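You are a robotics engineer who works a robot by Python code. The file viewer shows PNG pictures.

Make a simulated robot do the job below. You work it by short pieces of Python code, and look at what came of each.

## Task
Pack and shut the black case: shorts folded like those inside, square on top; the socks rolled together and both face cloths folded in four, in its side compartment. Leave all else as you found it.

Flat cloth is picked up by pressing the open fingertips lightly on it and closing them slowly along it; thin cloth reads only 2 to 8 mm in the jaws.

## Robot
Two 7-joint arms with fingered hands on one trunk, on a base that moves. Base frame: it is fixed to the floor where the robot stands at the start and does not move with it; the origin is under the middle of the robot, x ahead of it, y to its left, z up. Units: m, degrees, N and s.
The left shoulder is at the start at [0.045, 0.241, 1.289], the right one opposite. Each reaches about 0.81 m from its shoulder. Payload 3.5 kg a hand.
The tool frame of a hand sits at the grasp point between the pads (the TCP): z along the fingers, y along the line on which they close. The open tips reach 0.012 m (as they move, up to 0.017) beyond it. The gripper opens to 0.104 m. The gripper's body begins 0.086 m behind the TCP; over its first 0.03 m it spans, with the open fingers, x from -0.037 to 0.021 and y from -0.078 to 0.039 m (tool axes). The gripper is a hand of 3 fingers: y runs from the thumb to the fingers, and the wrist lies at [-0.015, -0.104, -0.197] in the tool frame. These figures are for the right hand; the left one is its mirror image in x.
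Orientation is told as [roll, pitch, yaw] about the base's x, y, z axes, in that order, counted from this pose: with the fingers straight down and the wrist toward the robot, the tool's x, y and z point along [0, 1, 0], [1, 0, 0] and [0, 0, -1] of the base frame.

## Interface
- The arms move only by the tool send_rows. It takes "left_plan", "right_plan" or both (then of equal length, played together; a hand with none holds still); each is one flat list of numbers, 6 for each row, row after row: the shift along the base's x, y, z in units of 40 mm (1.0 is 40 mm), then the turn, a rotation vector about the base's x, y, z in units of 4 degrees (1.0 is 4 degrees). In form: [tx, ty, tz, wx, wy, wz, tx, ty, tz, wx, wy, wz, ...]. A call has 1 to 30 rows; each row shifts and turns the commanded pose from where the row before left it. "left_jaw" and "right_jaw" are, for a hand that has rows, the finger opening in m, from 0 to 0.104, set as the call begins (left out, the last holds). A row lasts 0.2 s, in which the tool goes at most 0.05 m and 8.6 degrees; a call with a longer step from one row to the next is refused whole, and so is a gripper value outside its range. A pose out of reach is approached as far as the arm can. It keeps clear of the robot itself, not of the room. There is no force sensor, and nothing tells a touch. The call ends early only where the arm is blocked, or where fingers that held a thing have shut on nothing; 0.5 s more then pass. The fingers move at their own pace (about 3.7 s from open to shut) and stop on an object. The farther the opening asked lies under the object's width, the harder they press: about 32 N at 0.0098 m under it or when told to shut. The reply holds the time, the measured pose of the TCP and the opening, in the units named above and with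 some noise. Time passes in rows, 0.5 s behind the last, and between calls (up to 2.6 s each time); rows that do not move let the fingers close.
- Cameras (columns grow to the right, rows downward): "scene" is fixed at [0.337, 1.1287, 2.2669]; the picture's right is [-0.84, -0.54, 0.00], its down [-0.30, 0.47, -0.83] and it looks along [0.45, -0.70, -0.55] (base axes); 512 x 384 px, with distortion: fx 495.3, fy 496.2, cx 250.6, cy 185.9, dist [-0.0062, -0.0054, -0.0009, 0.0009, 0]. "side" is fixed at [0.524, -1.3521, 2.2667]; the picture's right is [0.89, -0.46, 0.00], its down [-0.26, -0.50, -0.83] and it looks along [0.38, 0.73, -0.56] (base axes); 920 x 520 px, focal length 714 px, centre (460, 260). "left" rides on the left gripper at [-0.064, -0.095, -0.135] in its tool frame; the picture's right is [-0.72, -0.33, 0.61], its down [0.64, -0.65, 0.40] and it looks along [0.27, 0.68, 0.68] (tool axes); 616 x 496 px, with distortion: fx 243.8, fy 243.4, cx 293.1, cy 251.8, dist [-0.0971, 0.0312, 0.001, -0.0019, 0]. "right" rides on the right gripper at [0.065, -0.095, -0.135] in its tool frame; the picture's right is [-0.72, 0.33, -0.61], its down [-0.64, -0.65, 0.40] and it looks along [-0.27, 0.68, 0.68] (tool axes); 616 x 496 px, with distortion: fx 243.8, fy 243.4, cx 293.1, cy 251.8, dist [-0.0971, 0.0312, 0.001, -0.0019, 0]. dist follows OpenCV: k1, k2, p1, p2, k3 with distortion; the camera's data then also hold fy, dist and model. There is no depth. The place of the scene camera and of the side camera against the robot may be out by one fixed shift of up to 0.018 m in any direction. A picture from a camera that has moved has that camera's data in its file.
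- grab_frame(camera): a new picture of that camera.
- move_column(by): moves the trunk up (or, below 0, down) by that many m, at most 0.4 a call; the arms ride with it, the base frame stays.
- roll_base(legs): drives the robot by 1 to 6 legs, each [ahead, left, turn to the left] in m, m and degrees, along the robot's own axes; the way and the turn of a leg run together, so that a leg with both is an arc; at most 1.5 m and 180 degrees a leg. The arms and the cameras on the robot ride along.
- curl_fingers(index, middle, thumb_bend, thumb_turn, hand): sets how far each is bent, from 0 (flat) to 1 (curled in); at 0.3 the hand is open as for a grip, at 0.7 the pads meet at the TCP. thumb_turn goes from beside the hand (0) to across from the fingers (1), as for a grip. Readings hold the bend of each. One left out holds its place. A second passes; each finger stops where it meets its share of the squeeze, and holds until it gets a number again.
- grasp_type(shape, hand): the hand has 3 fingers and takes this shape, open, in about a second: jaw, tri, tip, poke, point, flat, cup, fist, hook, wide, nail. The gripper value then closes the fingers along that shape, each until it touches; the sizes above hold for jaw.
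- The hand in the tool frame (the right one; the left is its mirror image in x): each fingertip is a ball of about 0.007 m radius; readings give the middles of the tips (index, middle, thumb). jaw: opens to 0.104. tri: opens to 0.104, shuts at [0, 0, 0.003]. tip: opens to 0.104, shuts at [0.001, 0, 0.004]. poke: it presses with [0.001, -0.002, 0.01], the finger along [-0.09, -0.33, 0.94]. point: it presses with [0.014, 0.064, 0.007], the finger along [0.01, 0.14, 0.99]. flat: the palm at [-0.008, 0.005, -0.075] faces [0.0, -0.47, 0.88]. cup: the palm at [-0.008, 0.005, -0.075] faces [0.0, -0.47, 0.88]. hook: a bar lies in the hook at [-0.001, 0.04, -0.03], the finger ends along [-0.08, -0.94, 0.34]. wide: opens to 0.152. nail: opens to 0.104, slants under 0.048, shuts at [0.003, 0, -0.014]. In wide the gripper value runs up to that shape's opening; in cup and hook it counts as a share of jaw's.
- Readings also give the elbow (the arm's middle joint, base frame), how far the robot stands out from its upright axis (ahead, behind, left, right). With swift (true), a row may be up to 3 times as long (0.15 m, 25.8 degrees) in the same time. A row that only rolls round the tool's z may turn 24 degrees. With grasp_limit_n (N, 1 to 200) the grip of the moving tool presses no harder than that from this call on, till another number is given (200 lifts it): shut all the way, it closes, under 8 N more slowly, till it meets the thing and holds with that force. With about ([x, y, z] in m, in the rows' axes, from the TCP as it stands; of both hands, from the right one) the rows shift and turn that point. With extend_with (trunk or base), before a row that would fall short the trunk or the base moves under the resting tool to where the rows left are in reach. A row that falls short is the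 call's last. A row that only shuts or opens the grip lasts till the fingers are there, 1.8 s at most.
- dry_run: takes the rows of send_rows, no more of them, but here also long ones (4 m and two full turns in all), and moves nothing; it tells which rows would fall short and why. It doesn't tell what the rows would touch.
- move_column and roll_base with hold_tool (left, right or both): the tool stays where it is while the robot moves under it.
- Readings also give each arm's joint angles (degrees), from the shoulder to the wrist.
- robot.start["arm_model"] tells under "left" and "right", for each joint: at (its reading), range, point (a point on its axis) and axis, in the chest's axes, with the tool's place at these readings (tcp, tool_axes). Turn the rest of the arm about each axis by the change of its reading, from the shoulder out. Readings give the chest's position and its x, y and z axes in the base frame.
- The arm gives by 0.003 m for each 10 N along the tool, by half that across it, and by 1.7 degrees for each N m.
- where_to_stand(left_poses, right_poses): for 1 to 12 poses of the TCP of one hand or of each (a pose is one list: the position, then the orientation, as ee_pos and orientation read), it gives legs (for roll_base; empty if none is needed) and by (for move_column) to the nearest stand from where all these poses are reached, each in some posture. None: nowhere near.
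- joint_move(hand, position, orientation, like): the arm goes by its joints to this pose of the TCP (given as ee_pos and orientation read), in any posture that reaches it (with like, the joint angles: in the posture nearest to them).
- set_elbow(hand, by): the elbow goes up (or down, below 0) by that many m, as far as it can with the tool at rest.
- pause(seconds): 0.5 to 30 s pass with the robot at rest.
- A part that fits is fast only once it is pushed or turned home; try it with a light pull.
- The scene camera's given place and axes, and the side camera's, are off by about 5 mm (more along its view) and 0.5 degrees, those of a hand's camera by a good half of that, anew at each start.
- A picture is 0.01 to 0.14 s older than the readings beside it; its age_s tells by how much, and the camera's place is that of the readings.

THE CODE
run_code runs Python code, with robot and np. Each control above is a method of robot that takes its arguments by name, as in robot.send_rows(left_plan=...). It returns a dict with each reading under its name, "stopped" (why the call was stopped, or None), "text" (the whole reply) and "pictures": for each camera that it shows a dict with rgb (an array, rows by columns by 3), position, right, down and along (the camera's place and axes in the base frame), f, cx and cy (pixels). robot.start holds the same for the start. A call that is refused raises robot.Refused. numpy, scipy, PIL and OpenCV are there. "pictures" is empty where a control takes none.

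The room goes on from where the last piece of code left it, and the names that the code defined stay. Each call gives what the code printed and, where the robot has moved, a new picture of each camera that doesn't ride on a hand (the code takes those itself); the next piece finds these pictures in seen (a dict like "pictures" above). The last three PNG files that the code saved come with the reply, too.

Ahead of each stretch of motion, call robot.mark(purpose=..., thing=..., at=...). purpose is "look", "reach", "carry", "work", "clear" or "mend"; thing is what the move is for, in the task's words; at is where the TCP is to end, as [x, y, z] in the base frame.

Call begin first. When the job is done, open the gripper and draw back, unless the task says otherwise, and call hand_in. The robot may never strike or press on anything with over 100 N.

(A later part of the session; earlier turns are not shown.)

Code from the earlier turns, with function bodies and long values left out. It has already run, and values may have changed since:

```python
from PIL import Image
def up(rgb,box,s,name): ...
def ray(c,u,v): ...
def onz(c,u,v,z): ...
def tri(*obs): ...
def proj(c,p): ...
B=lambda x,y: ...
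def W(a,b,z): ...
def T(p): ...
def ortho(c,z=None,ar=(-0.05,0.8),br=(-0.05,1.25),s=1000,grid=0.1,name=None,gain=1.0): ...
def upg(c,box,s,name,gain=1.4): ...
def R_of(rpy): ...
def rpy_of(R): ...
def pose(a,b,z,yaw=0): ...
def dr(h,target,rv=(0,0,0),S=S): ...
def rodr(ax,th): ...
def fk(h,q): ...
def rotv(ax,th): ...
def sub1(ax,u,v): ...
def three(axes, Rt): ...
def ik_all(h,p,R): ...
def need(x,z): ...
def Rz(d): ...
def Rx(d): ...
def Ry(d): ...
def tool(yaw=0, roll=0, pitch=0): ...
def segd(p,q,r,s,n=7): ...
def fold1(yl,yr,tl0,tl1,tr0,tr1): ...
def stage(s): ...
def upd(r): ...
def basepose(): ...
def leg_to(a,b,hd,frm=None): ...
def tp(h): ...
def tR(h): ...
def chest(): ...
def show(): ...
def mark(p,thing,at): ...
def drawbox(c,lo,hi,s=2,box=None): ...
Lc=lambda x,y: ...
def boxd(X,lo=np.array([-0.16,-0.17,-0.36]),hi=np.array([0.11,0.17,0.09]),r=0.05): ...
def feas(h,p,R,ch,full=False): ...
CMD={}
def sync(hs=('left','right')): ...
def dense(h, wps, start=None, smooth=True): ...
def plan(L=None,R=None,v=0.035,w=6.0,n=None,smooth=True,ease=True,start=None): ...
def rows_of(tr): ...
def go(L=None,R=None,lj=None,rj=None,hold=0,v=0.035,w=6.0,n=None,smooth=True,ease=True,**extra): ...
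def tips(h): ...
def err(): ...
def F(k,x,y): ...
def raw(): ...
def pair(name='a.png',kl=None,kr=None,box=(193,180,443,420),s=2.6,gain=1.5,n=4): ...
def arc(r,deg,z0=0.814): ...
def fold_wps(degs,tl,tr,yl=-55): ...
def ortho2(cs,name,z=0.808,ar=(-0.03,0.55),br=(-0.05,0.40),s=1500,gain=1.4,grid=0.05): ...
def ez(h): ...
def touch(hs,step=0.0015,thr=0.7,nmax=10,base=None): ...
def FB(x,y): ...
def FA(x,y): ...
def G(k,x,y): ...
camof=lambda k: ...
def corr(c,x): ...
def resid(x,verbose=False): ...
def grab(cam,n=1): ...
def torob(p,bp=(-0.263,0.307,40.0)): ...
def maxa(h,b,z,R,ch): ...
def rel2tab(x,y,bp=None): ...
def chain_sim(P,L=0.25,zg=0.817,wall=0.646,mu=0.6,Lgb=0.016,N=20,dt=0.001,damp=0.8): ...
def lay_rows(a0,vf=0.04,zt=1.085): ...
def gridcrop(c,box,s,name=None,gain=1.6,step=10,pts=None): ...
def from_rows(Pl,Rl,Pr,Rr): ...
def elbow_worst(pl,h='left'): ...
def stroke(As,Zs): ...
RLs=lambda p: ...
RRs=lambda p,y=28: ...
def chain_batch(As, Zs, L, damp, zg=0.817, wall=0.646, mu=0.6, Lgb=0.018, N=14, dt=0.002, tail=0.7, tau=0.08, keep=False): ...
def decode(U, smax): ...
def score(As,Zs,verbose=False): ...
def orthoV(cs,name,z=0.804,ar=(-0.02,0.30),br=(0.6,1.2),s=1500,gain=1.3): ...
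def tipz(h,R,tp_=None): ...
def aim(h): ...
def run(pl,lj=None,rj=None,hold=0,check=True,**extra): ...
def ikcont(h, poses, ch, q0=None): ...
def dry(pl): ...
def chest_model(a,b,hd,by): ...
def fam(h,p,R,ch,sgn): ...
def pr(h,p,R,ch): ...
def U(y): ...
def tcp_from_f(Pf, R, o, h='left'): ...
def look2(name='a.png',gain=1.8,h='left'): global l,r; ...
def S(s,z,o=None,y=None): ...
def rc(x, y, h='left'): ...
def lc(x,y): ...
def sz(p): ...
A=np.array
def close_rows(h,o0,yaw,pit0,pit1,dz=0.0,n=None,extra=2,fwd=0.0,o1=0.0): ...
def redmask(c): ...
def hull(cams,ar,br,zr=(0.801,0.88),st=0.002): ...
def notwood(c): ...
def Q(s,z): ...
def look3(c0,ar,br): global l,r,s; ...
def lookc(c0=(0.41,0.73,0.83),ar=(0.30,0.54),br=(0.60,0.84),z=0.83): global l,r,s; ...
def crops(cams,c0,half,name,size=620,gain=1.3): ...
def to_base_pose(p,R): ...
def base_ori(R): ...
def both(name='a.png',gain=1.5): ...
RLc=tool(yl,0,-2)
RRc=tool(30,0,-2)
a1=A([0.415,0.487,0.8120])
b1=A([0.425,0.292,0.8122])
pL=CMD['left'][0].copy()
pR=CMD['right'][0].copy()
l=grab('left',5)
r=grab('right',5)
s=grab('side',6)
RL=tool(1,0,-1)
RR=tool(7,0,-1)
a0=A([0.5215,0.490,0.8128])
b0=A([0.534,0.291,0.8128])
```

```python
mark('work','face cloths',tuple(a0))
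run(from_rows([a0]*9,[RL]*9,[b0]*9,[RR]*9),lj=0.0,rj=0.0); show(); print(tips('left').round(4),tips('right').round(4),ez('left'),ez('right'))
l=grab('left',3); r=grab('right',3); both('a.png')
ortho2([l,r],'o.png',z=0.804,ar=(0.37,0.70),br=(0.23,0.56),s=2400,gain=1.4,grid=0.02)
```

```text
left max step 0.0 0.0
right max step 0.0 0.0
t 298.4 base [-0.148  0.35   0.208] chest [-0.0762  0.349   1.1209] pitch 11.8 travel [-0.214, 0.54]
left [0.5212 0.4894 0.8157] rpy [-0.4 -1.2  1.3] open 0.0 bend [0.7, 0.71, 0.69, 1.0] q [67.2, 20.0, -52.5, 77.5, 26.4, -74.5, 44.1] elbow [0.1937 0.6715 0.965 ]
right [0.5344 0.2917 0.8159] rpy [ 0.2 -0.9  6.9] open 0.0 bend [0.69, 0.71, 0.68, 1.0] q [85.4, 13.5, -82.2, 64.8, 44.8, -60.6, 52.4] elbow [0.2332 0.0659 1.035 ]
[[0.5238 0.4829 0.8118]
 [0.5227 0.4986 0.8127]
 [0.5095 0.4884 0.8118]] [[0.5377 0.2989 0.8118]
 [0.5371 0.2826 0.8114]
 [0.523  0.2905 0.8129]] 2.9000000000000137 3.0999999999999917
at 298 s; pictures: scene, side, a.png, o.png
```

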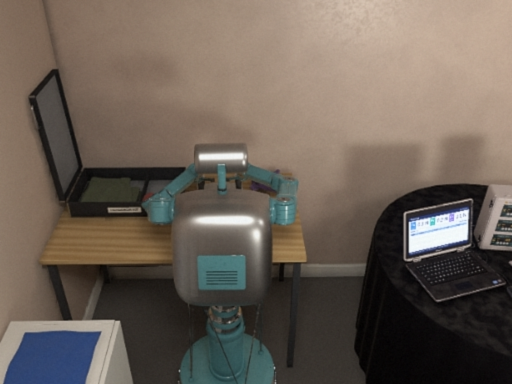

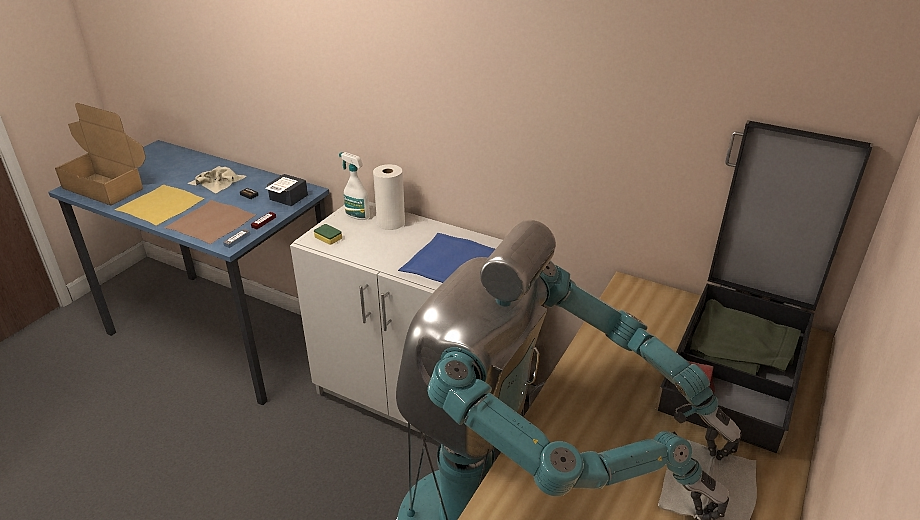

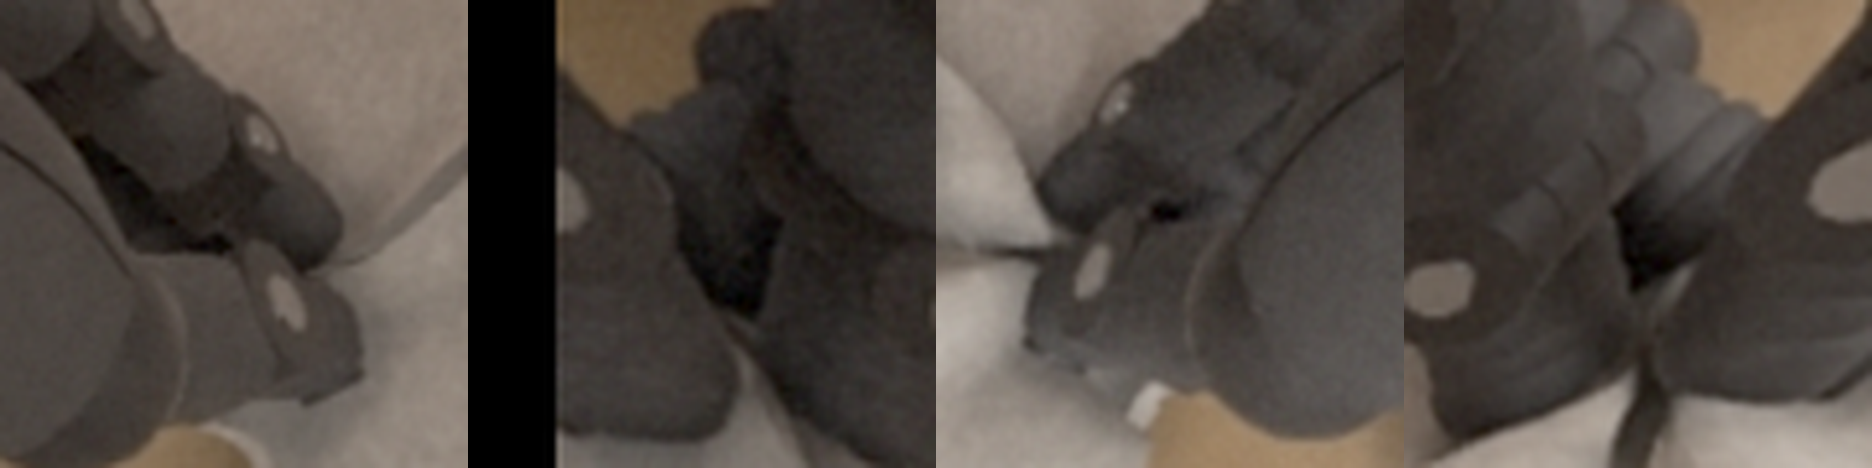

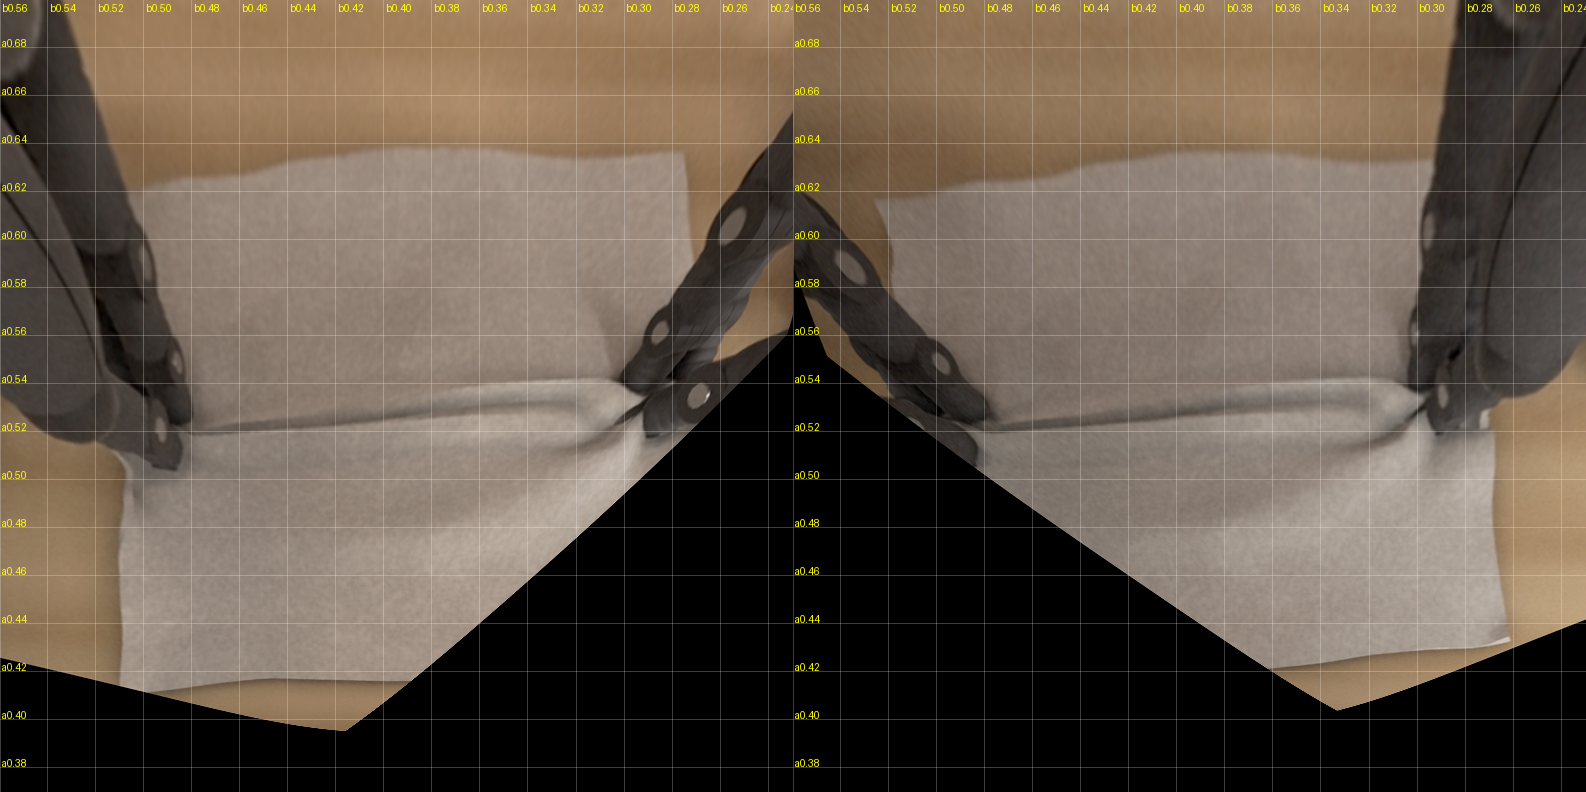

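```python
mark('work','face cloths',(0.50,0.39,0.95))
go(L=[(a0+[-0.004,0,0.04],RL)],R=[(b0+[-0.004,0,0.04],RR)],v=0.012); show(); print(tips('left').round(4),tips('right').round(4))
l=grab('left',2); r=grab('right',2); both('a.png'); pair('b.png',l,r,box=(193,140,493,400),s=2.6,gain=1.4)
```

```text
t 299.9 base [-0.148  0.35   0.208] chest [-0.0747  0.349   1.1201] pitch 11.9 travel [-0.214, 0.54]
left [0.517  0.4897 0.8521] rpy [-0.2 -0.9  1.4] open 0.0 bend [0.7, 0.71, 0.69, 1.0] q [70.5, 21.2, -52.2, 81.5, 29.1, -80.1, 44.6] elbow [0.2011 0.6774 0.98  ]
right [0.5298 0.2908 0.8515] rpy [ 0.1 -0.7  6.9] open 0.0 bend [0.69, 0.71, 0.68, 1.0] q [89.3, 15.4, -82.1, 69.5, 47.8, -65.0, 53.1] elbow [0.2366 0.0566 1.054 ]
[[0.5196 0.4833 0.8482]
 [0.5185 0.499  0.8491]
 [0.5053 0.4887 0.8482]] [[0.532  0.2966 0.8476]
 [0.5326 0.2817 0.847 ]
 [0.5184 0.2896 0.8486]]
at 300 s; pictures: scene, side, a.png, b.png
```

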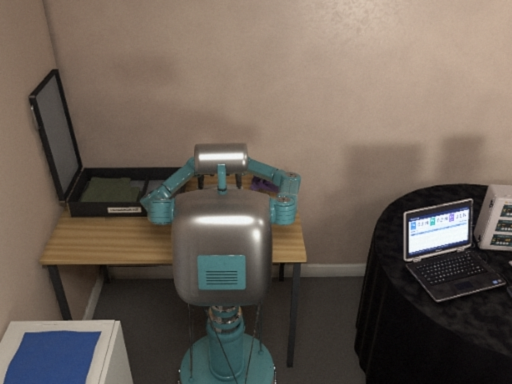

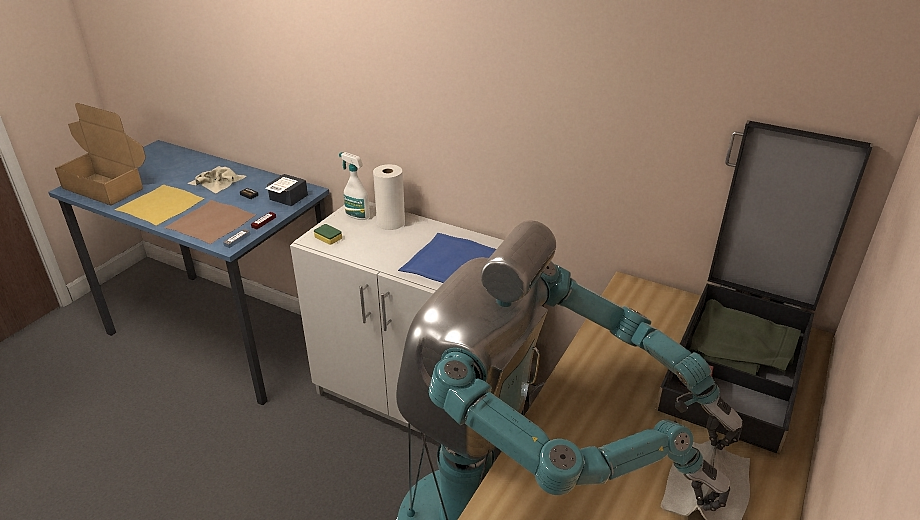

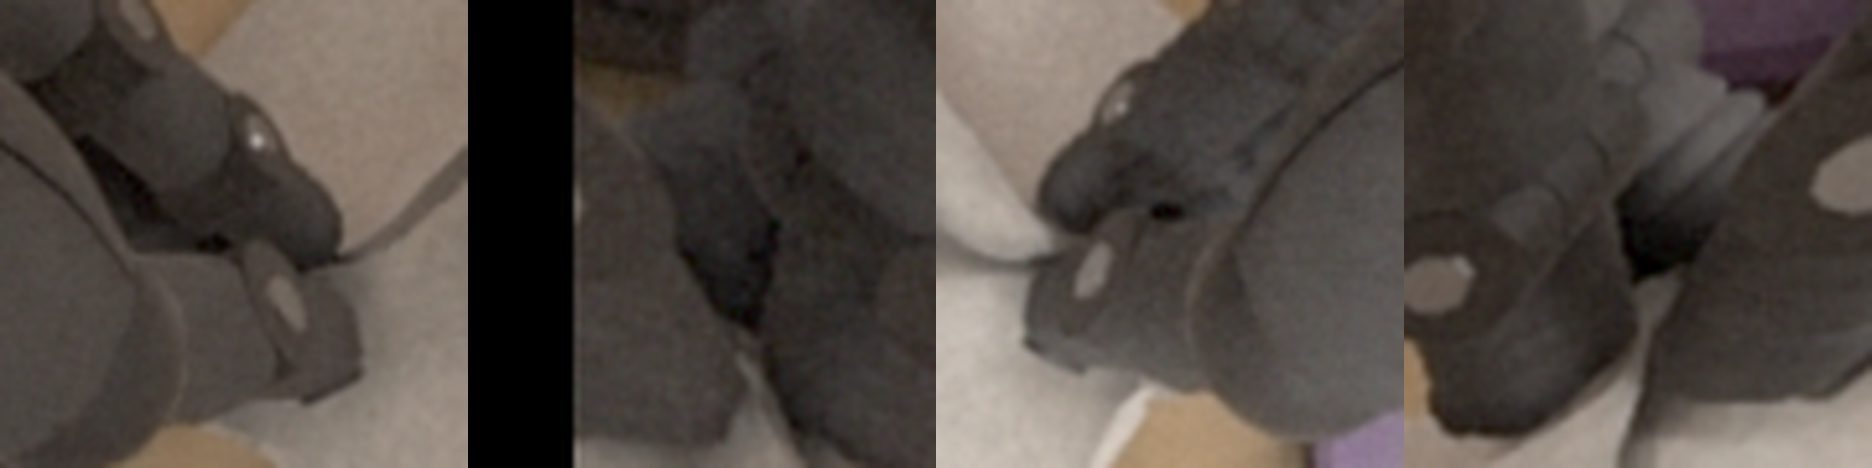

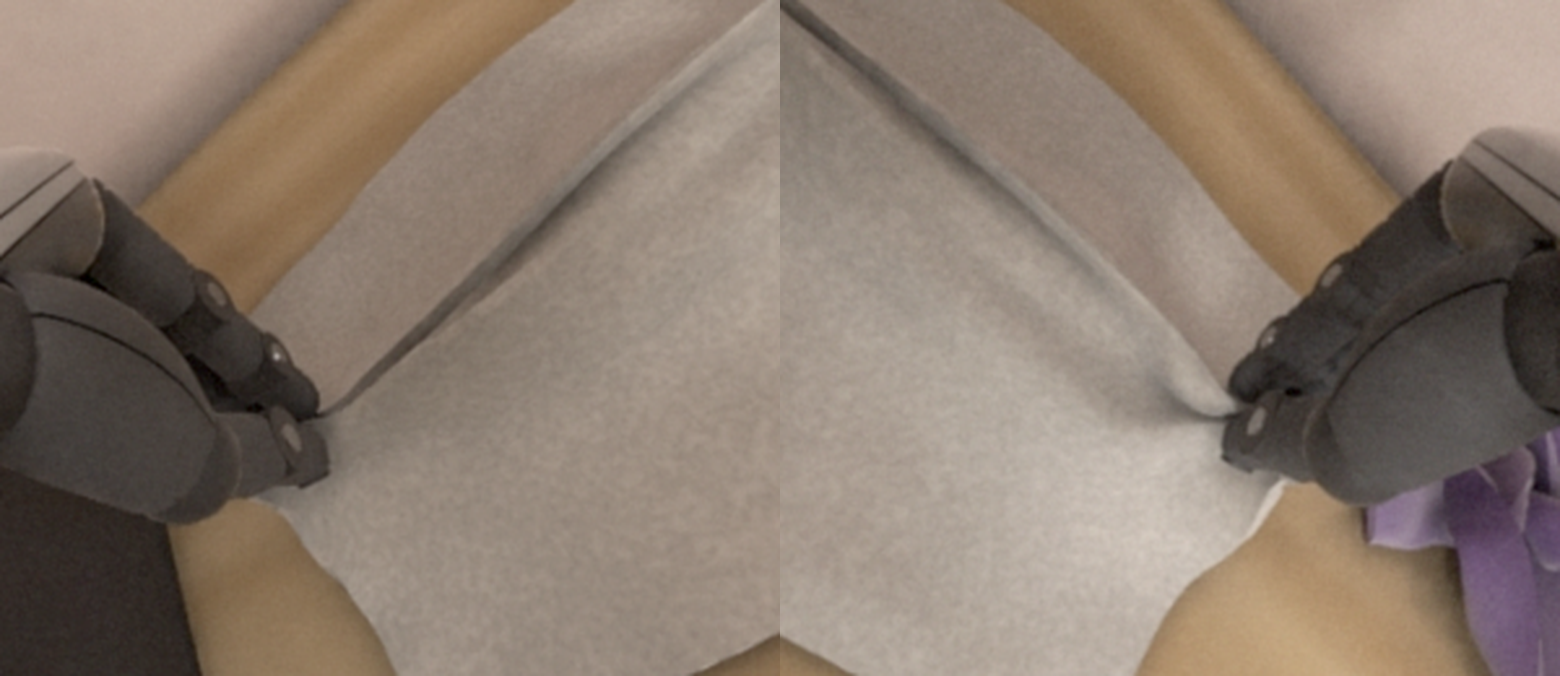

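```python
mark('work','face cloths',(0.50,0.39,0.945))
go(L=[(A([0.510,0.490,0.90]),tool(0,0,-3)),(A([0.498,0.490,0.943]),tool(-2,0,-8))],R=[(A([0.516,0.2908,0.90]),tool(5,0,-3)),(A([0.498,0.2906,0.943]),tool(2,0,-8))],v=0.025); show()
l=grab('left',2); r=grab('right',2); s=grab('side',4)
im=Image.new('RGB',(1232,496)); im.paste(gridcrop(l,(0,0,616,496),1,step=0,gain=1.3),(0,0)); im.paste(gridcrop(r,(0,0,616,496),1,step=0,gain=1.3),(616,0)); im.save('a.png')
gridcrop(s,(640,390,780,520),6,'b.png',gain=1.5,step=0)
```

```text
t 301.2 base [-0.148  0.35   0.208] chest [-0.075  0.349  1.121] pitch 11.9 travel [-0.214, 0.54]
left [0.4975 0.4903 0.9423] rpy [ 0.1 -7.8 -1.9] open 0.0 bend [0.69, 0.71, 0.69, 1.0] q [74.0, 25.4, -48.7, 96.1, 30.5, -88.0, 44.6] elbow [0.2021 0.6992 1.002 ]
right [0.4988 0.2906 0.9422] rpy [ 0.3 -7.9  2. ] open 0.0 bend [0.69, 0.71, 0.68, 1.0] q [95.8, 21.1, -80.4, 89.1, 43.4, -78.0, 67.0] elbow [0.2351 0.0266 1.091 ]
at 302 s; pictures: scene, side, a.png, b.png
```

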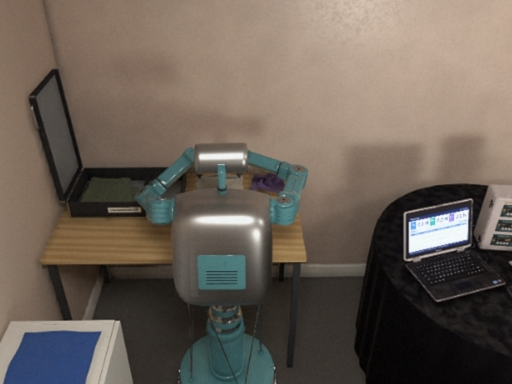

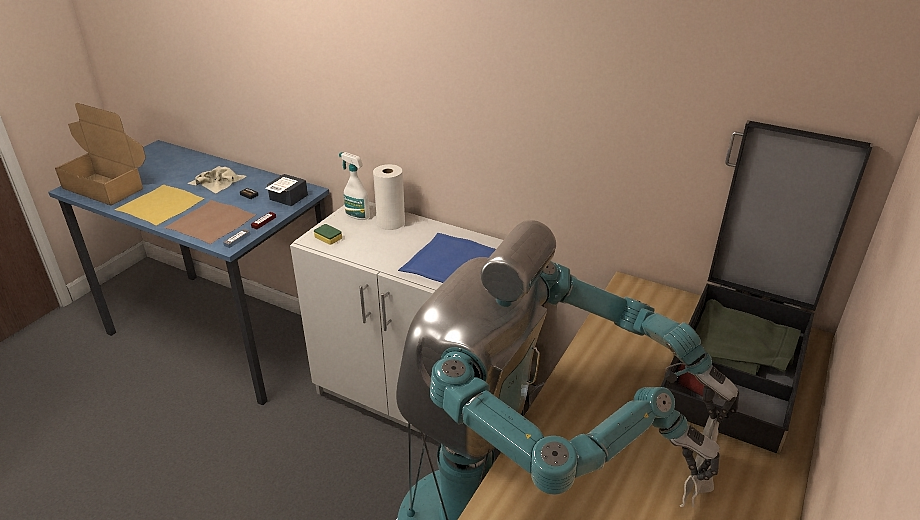

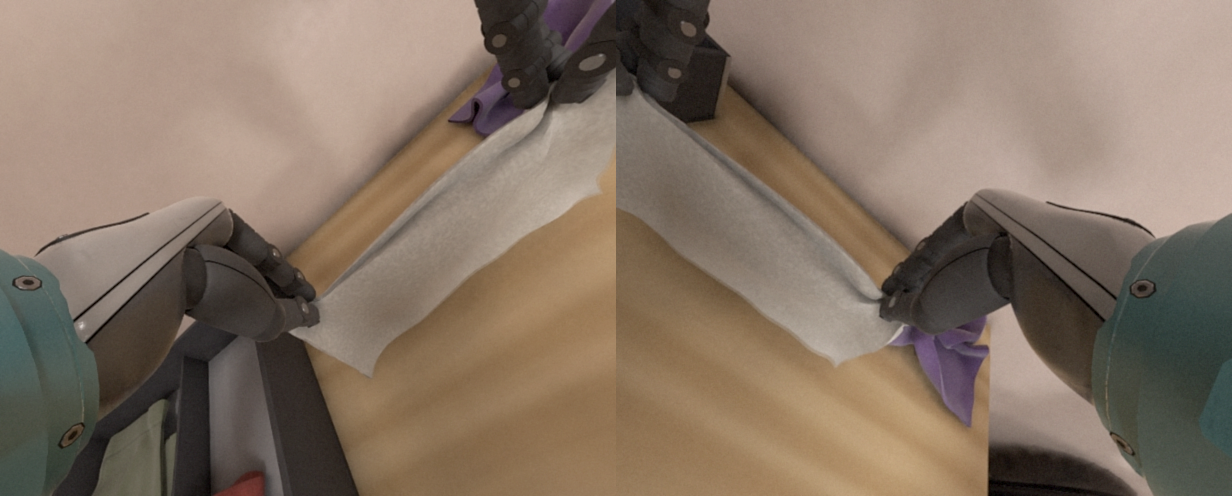

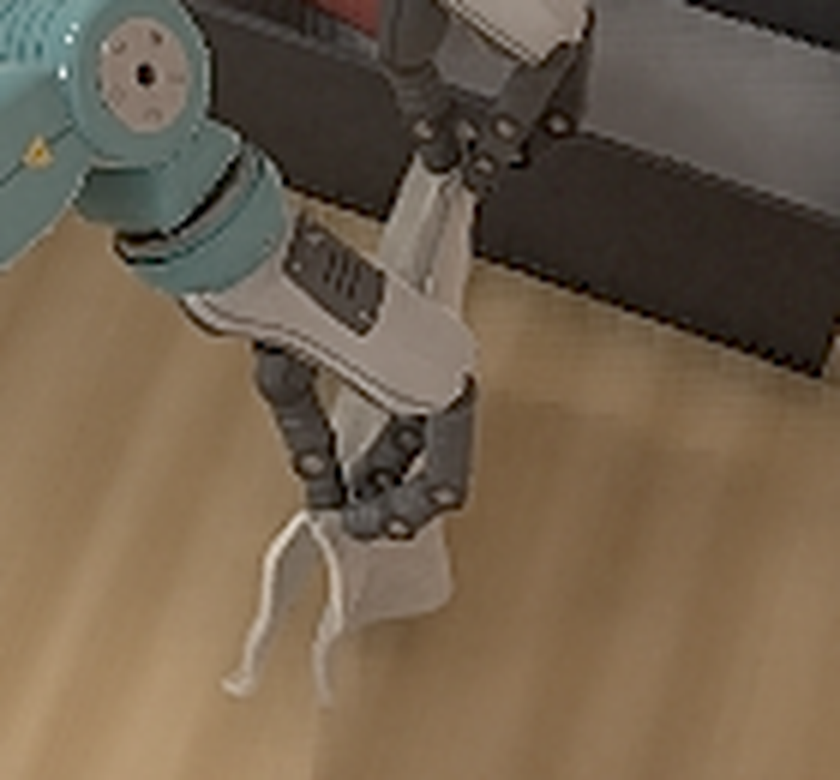

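```python
p,e=tri((l,601,194),(r,220,367),(s,679,505)); print('NR',T(p).round(4),e)
for z in (0.81,0.82,0.83): print(z,'NL',T(onz(l,371,376,z)).round(3),'FR',T(onz(s,694,507,z)).round(3),'FL?',T(onz(s,715,490,z)).round(3))
a=gridcrop(r,(0,60,300,400),2.6,gain=1.4,step=20); b=gridcrop(l,(280,60,616,400),2.6,gain=1.4,step=20)
im=Image.new('RGB',(a.width+b.width,max(a.height,b.height))); im.paste(b,(0,0)); im.paste(a,(b.width,0)); im.save('a.png')
```

```text
NR [0.4781 0.2709 0.8312] [0.0022, 0.0025, 0.0036]
0.81 NL [0.476 0.513 0.81 ] FR [0.507 0.299 0.81 ] FL? [0.539 0.374 0.81 ]
0.82 NL [0.472 0.51  0.82 ] FR [0.507 0.291 0.82 ] FL? [0.539 0.365 0.82 ]
0.83 NL [0.469 0.507 0.83 ] FR [0.507 0.282 0.83 ] FL? [0.539 0.356 0.83 ]
at 302 s; pictures: a.png
```

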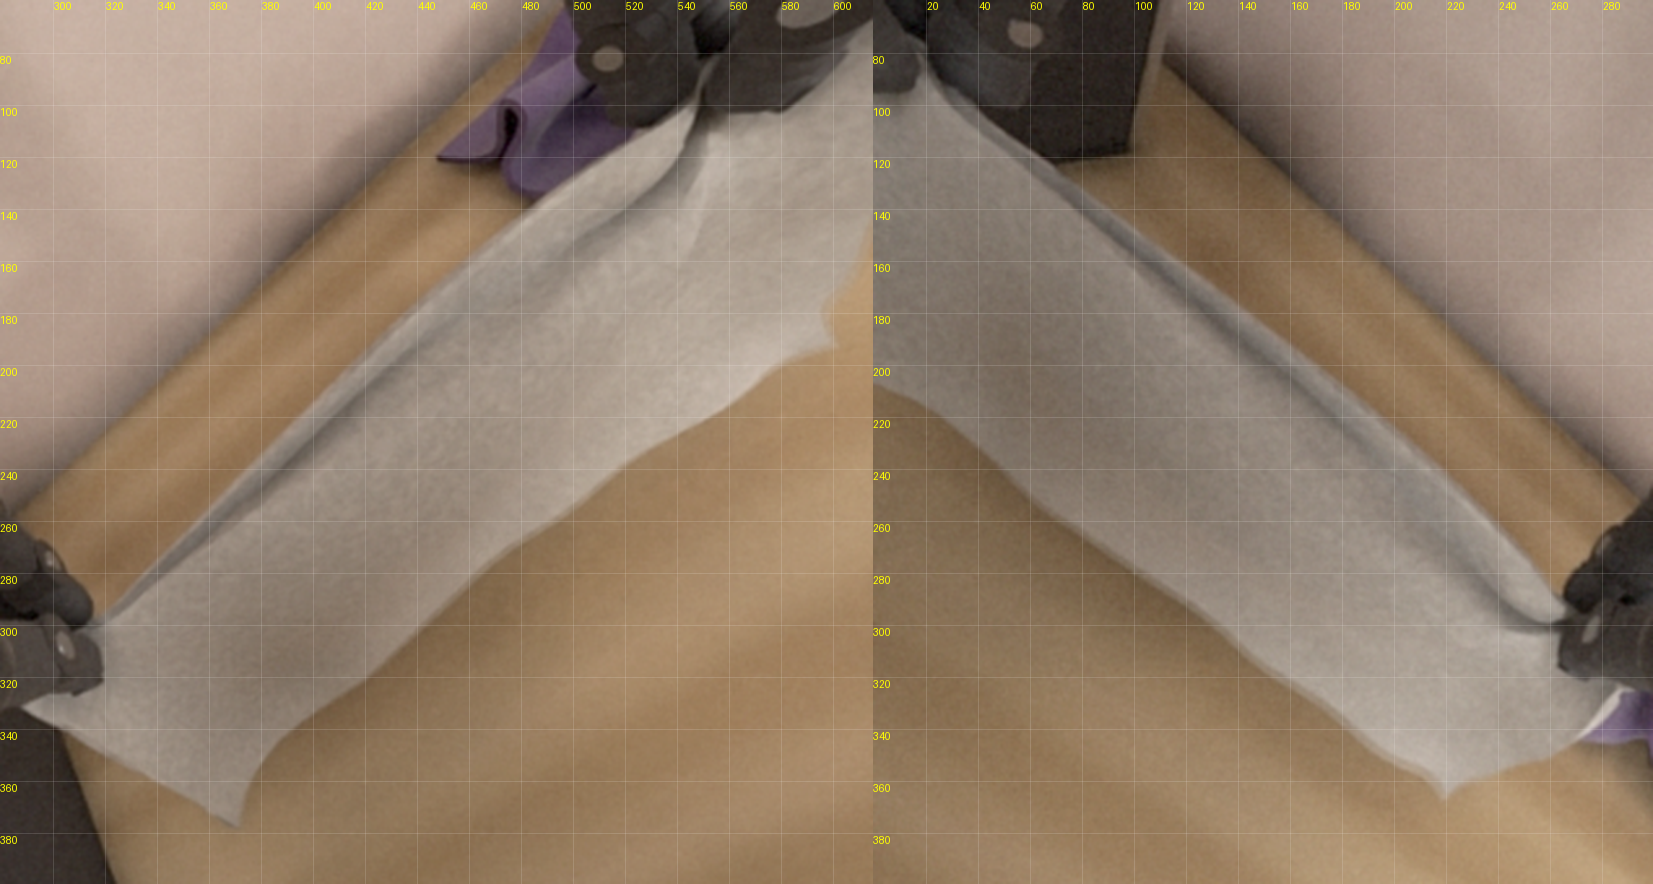

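```python
path=[(0.484,0.917,-22),(0.452,0.897,-28),(0.408,0.864,-32),(0.366,0.832,-35),(0.345,0.823,-35)]
mark('work','face cloths',(0.345,0.39,0.823))
pl=plan(L=[(A([a,0.490,z]),tool(-3,0,p)) for a,z,p in path],R=[(A([a,0.2906,z]),tool(3,0,p)) for a,z,p in path],v=0.018,w=6)
run(pl); show(); print(tips('left').round(4),tips('right').round(4))
l=grab('left',3); r=grab('right',3); s=grab('side',6)
im=Image.new('RGB',(1232,496)); im.paste(gridcrop(l,(0,0,616,496),1,step=0,gain=1.3),(0,0)); im.paste(gridcrop(r,(0,0,616,496),1,step=0,gain=1.3),(616,0)); im.save('a.png')
ortho2([l,r,s],'o.png',z=0.806,ar=(0.29,0.53),br=(0.23,0.55),s=1900,gain=1.4,grid=0.02)
```

```text
t 305.1 base [-0.148  0.35   0.208] chest [-0.0747  0.349   1.1201] pitch 11.9 travel [-0.214, 0.54]
left [0.3443 0.4897 0.8222] rpy [ -0.2 -34.7  -2.7] open 0.0 bend [0.69, 0.71, 0.69, 1.0] q [33.4, 42.4, -62.2, 132.2, -28.7, -74.0, 73.4] elbow [0.0444 0.7739 0.897 ]
right [0.3452 0.2909 0.8227] rpy [  0.5 -34.9   2.7] open 0.0 bend [0.69, 0.71, 0.69, 1.0] q [71.7, 28.2, -103.4, 125.0, -18.8, -96.5, 98.7] elbow [ 0.1829 -0.0099  0.97  ]
[[0.3501 0.4835 0.821 ]
 [0.3484 0.4986 0.8202]
 [0.3375 0.4892 0.8125]] [[0.3494 0.2966 0.8211]
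 [0.3515 0.2823 0.8216]
 [0.3386 0.2896 0.8142]]
at 305 s; pictures: scene, side, a.png, o.png
```

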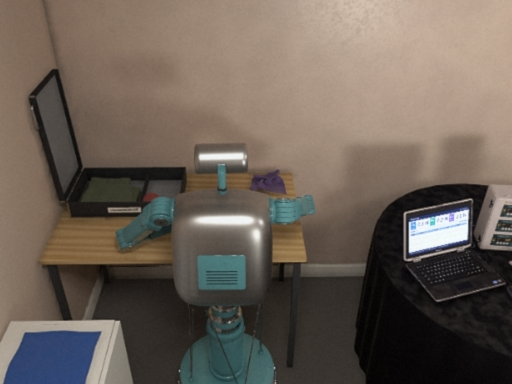

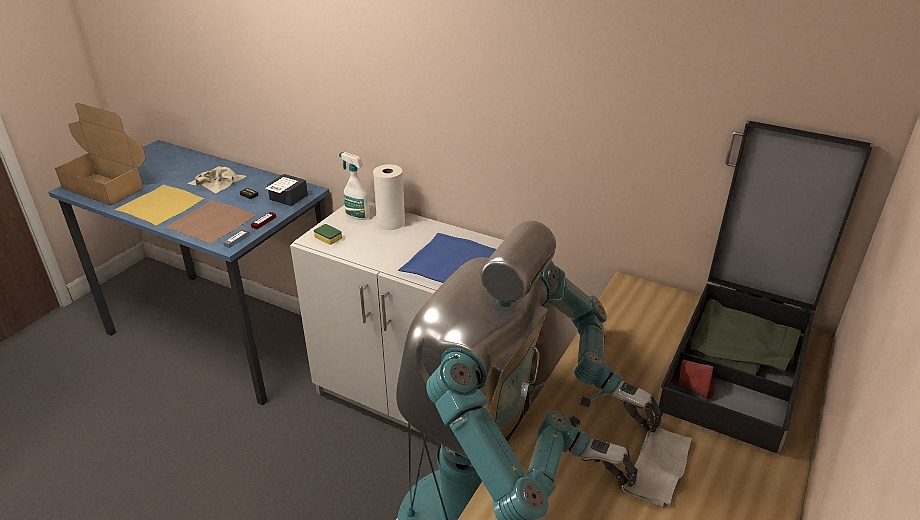

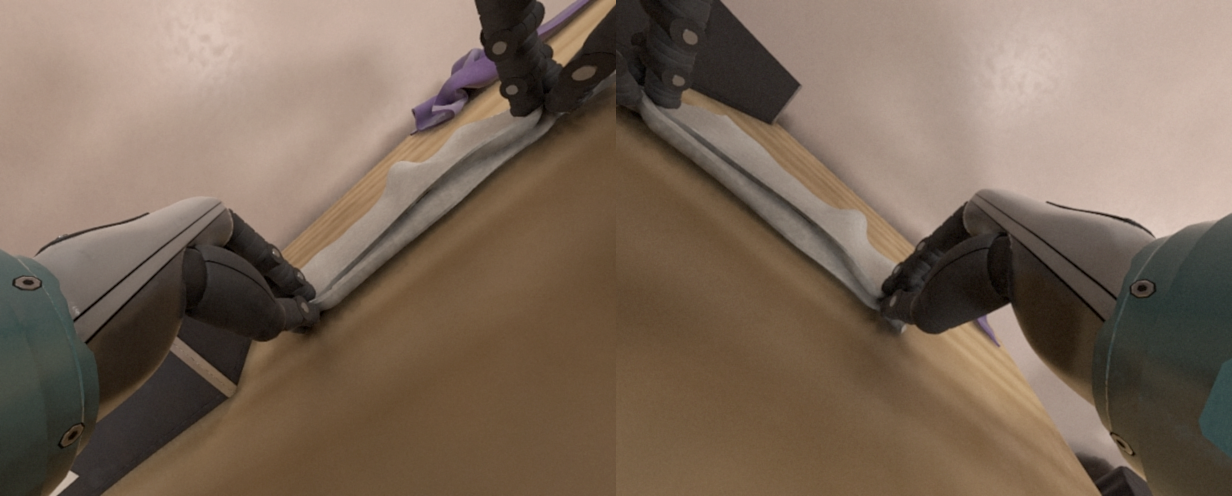

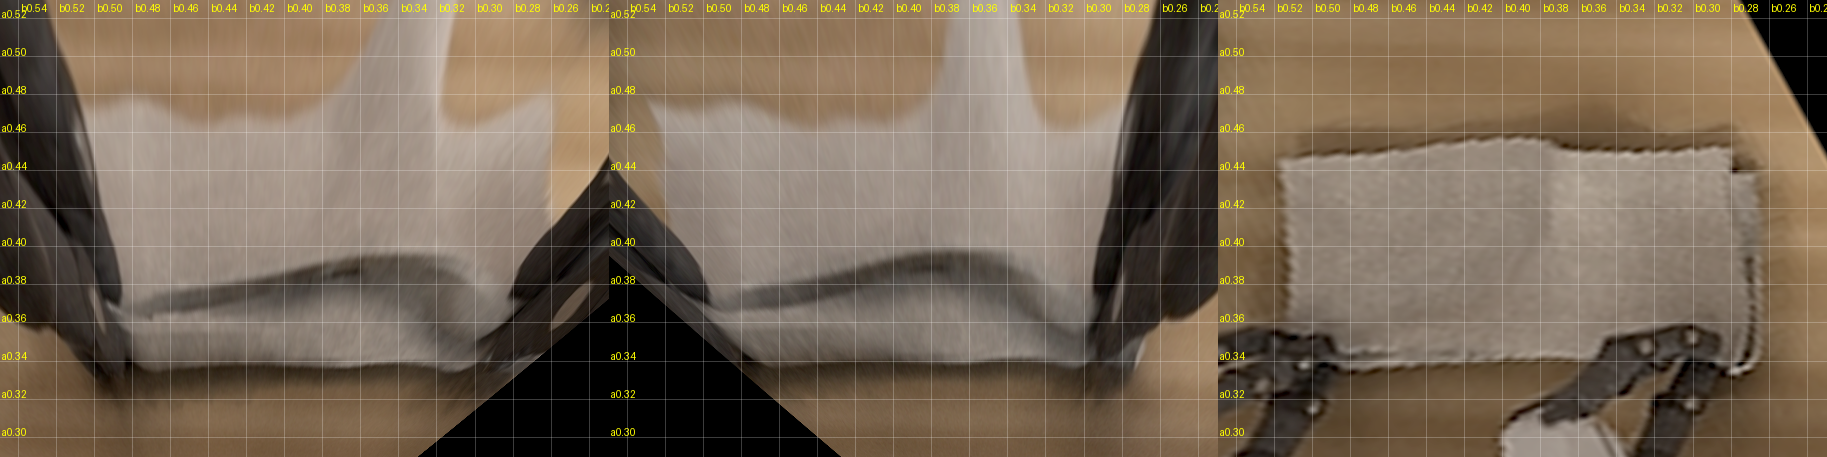

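```python
show()
import inspect
s=grab('side',3); l=grab('left',3); r=grab('right',3)
from PIL import Image
Image.fromarray(np.hstack([l['rgb'],r['rgb']]).astype(np.uint8)).save('/tmp/lr.png')
Image.fromarray(s['rgb'].astype(np.uint8)).save('/tmp/s.png')
```

```text
t 305.1 base [-0.148  0.35   0.208] chest [-0.0747  0.349   1.1201] pitch 11.9 travel [-0.214, 0.54]
left [0.3443 0.4897 0.8222] rpy [ -0.2 -34.7  -2.7] open 0.0 bend [0.69, 0.71, 0.69, 1.0] q [33.4, 42.4, -62.2, 132.2, -28.7, -74.0, 73.4] elbow [0.0444 0.7739 0.897 ]
right [0.3452 0.2909 0.8227] rpy [  0.5 -34.9   2.7] open 0.0 bend [0.69, 0.71, 0.69, 1.0] q [71.7, 28.2, -103.4, 125.0, -18.8, -96.5, 98.7] elbow [ 0.1829 -0.0099  0.97  ]
at 305 s; pictures: lr.png, s.png
```

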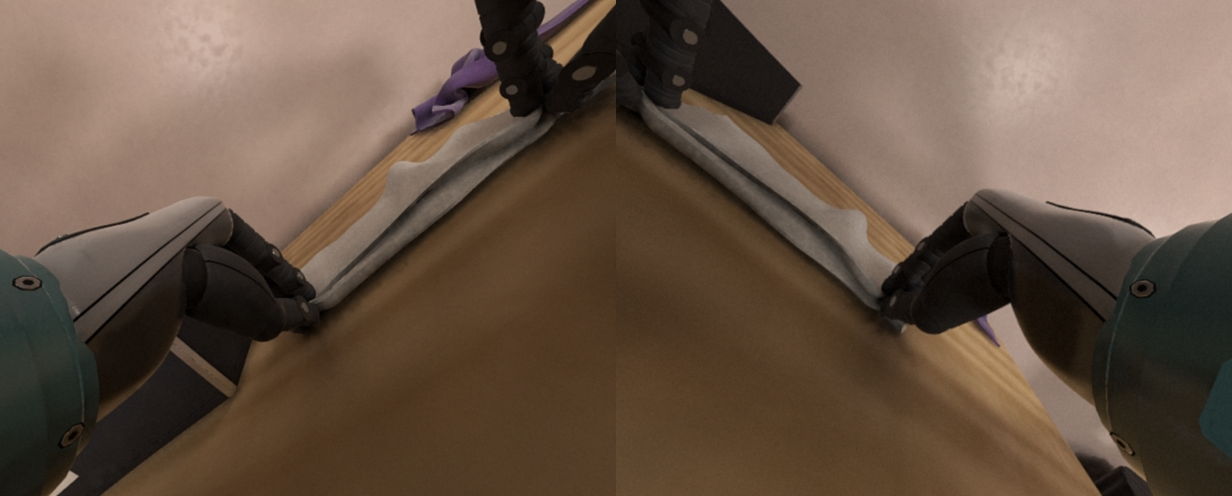

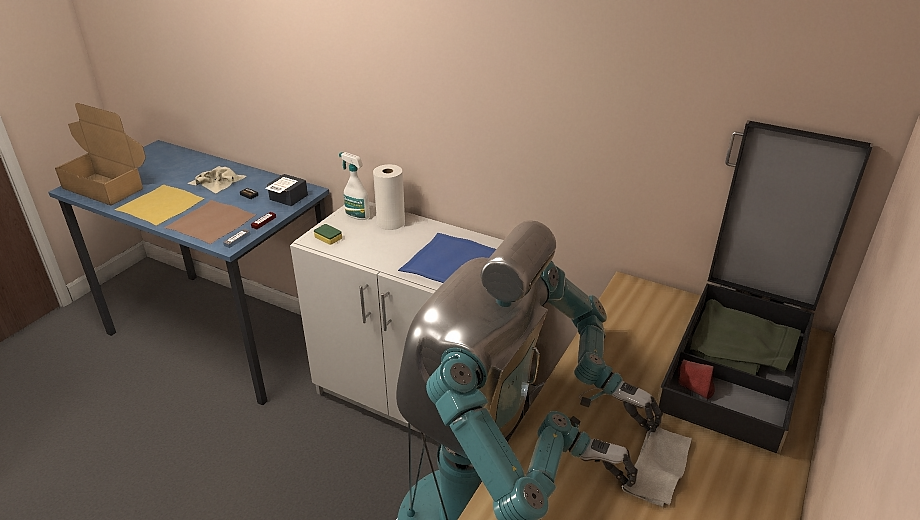

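```python
ortho2([s],'/tmp/a.png',z=0.808,ar=(0.28,0.72),br=(0.2,0.84),s=1500,gain=1.2)
im=Image.fromarray(s['rgb'].astype(np.uint8)).crop((570,350,830,520)).resize((1300,850),Image.LANCZOS); im.save('/tmp/b.png')
print(CMD)
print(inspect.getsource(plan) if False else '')
```

```text
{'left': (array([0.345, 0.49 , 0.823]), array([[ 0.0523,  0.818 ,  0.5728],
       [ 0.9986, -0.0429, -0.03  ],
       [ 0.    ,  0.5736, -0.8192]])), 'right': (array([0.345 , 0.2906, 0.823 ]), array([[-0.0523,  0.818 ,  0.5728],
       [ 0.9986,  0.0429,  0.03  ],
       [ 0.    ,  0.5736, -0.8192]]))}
at 305 s; pictures: a.png, b.png
```

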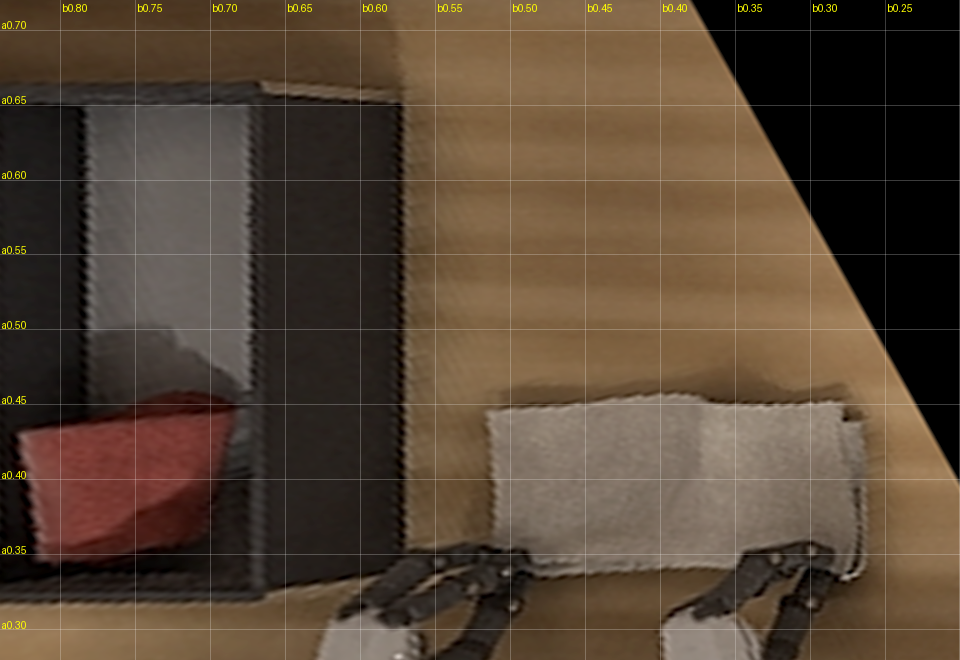

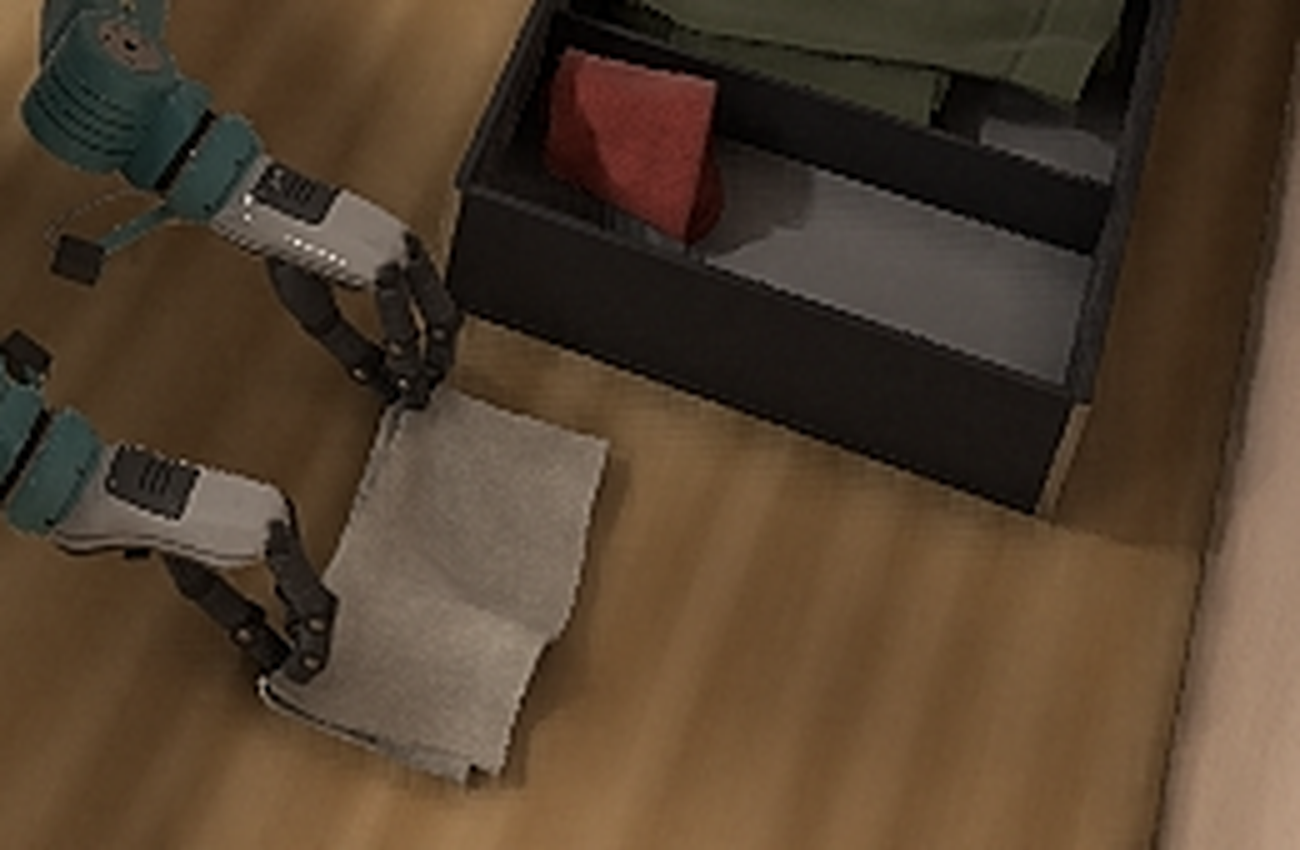

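```python
pl=plan(L=[(A([0.337,0.49,0.845]),tool(-3,0,-33)),(A([0.355,0.46,0.885]),tool(-40,0,-15)),(A([0.393,0.39,0.875]),tool(-90,0,-1))],
        R=[(A([0.337,0.2906,0.845]),tool(3,0,-33)),(A([0.37,0.20,0.90]),tool(3,0,-22)),(A([0.46,0.09,0.93]),tool(0,0,-10))],v=0.035,w=7.0)
print(type(pl), {k:np.shape(v) for k,v in pl.items()} if isinstance(pl,dict) else len(pl))
print(dry(pl))
try: print(elbow_worst(pl))
except Exception as e: print(e)
```

```text
Traceback (most recent call last):
  File "code154", line 3, in <module>
    print(type(pl), {k:np.shape(v) for k,v in pl.items()} if isinstance(pl,dict) else len(pl))
                       ~~~~~~~~^^^
ValueError: setting an array element with a sequence. The requested array has an inhomogeneous shape after 2 dimensions. The detected shape was (2, 18) + inhomogeneous part.
at 305 s; pictures: none, as the robot has not moved
```

```python
print(pl.keys())
print(dry(pl))
try: print(elbow_worst(pl))
except Exception as e: print(e)
```

```text
dict_keys(['left', 'right'])
every row is in reach
[0.79  0.792 0.8   0.813 0.822 0.827 0.828 0.827 0.823 0.818 0.81  0.8   0.788 0.773 0.756 0.735 0.717 0.707]
at 305 s; pictures: scene, side
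```

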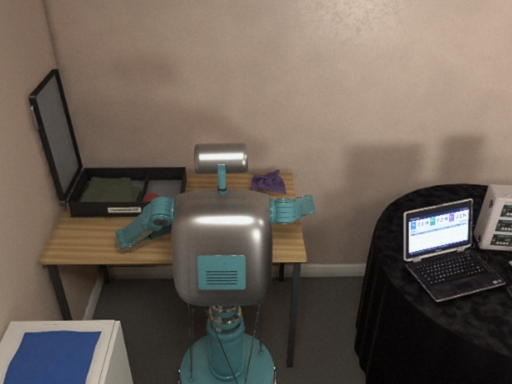

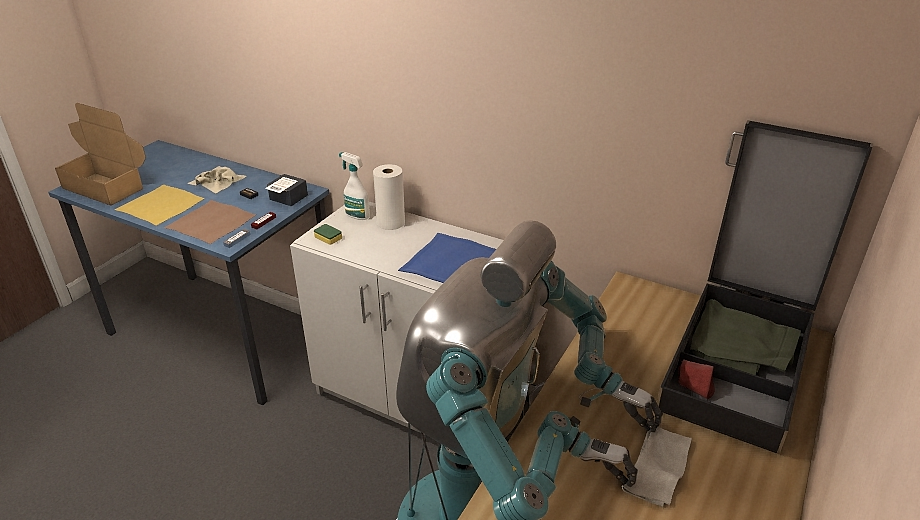

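```python
mark('clear','white face cloth',(0.32,0.49,0.85))
pl0=plan(L=[(A([0.345,0.49,0.8232]),None)],R=[(A([0.345,0.2906,0.8232]),None)],n=4)
run(pl0,lj=0.02,rj=0.02)
go(L=[(A([0.333,0.49,0.832]),None),(A([0.325,0.49,0.855]),tool(-5,0,-31))],R=[(A([0.333,0.2906,0.832]),None),(A([0.325,0.285,0.855]),tool(3,0,-31))],n=5)
show()
s=grab('side',3); l=grab('left',3); r=grab('right',3)
Image.fromarray(np.hstack([l['rgb'],r['rgb']]).astype(np.uint8)).save('/tmp/lr.png')
ortho2([s],'/tmp/a.png',z=0.808,ar=(0.28,0.55),br=(0.2,0.6),s=2200,gain=1.2)
```

```text
t 308.7 base [-0.148  0.35   0.208] chest [-0.0748  0.3491  1.1203] pitch 11.9 travel [-0.214, 0.54]
left [0.3243 0.4902 0.8543] rpy [ -0.1 -30.8  -4.9] open 0.0198 bend [0.62, 0.62, 0.62, 1.0] q [36.7, 44.5, -60.4, 140.8, -18.2, -80.5, 67.9] elbow [0.0554 0.7835 0.911 ]
right [0.3259 0.2849 0.8542] rpy [  0.2 -30.7   2.9] open 0.0122 bend [0.63, 0.65, 0.66, 1.0] q [73.5, 29.7, -98.5, 133.2, -10.9, -101.4, 93.8] elbow [ 0.1858 -0.0166  0.981 ]
at 309 s; pictures: scene, side, lr.png, a.png
```

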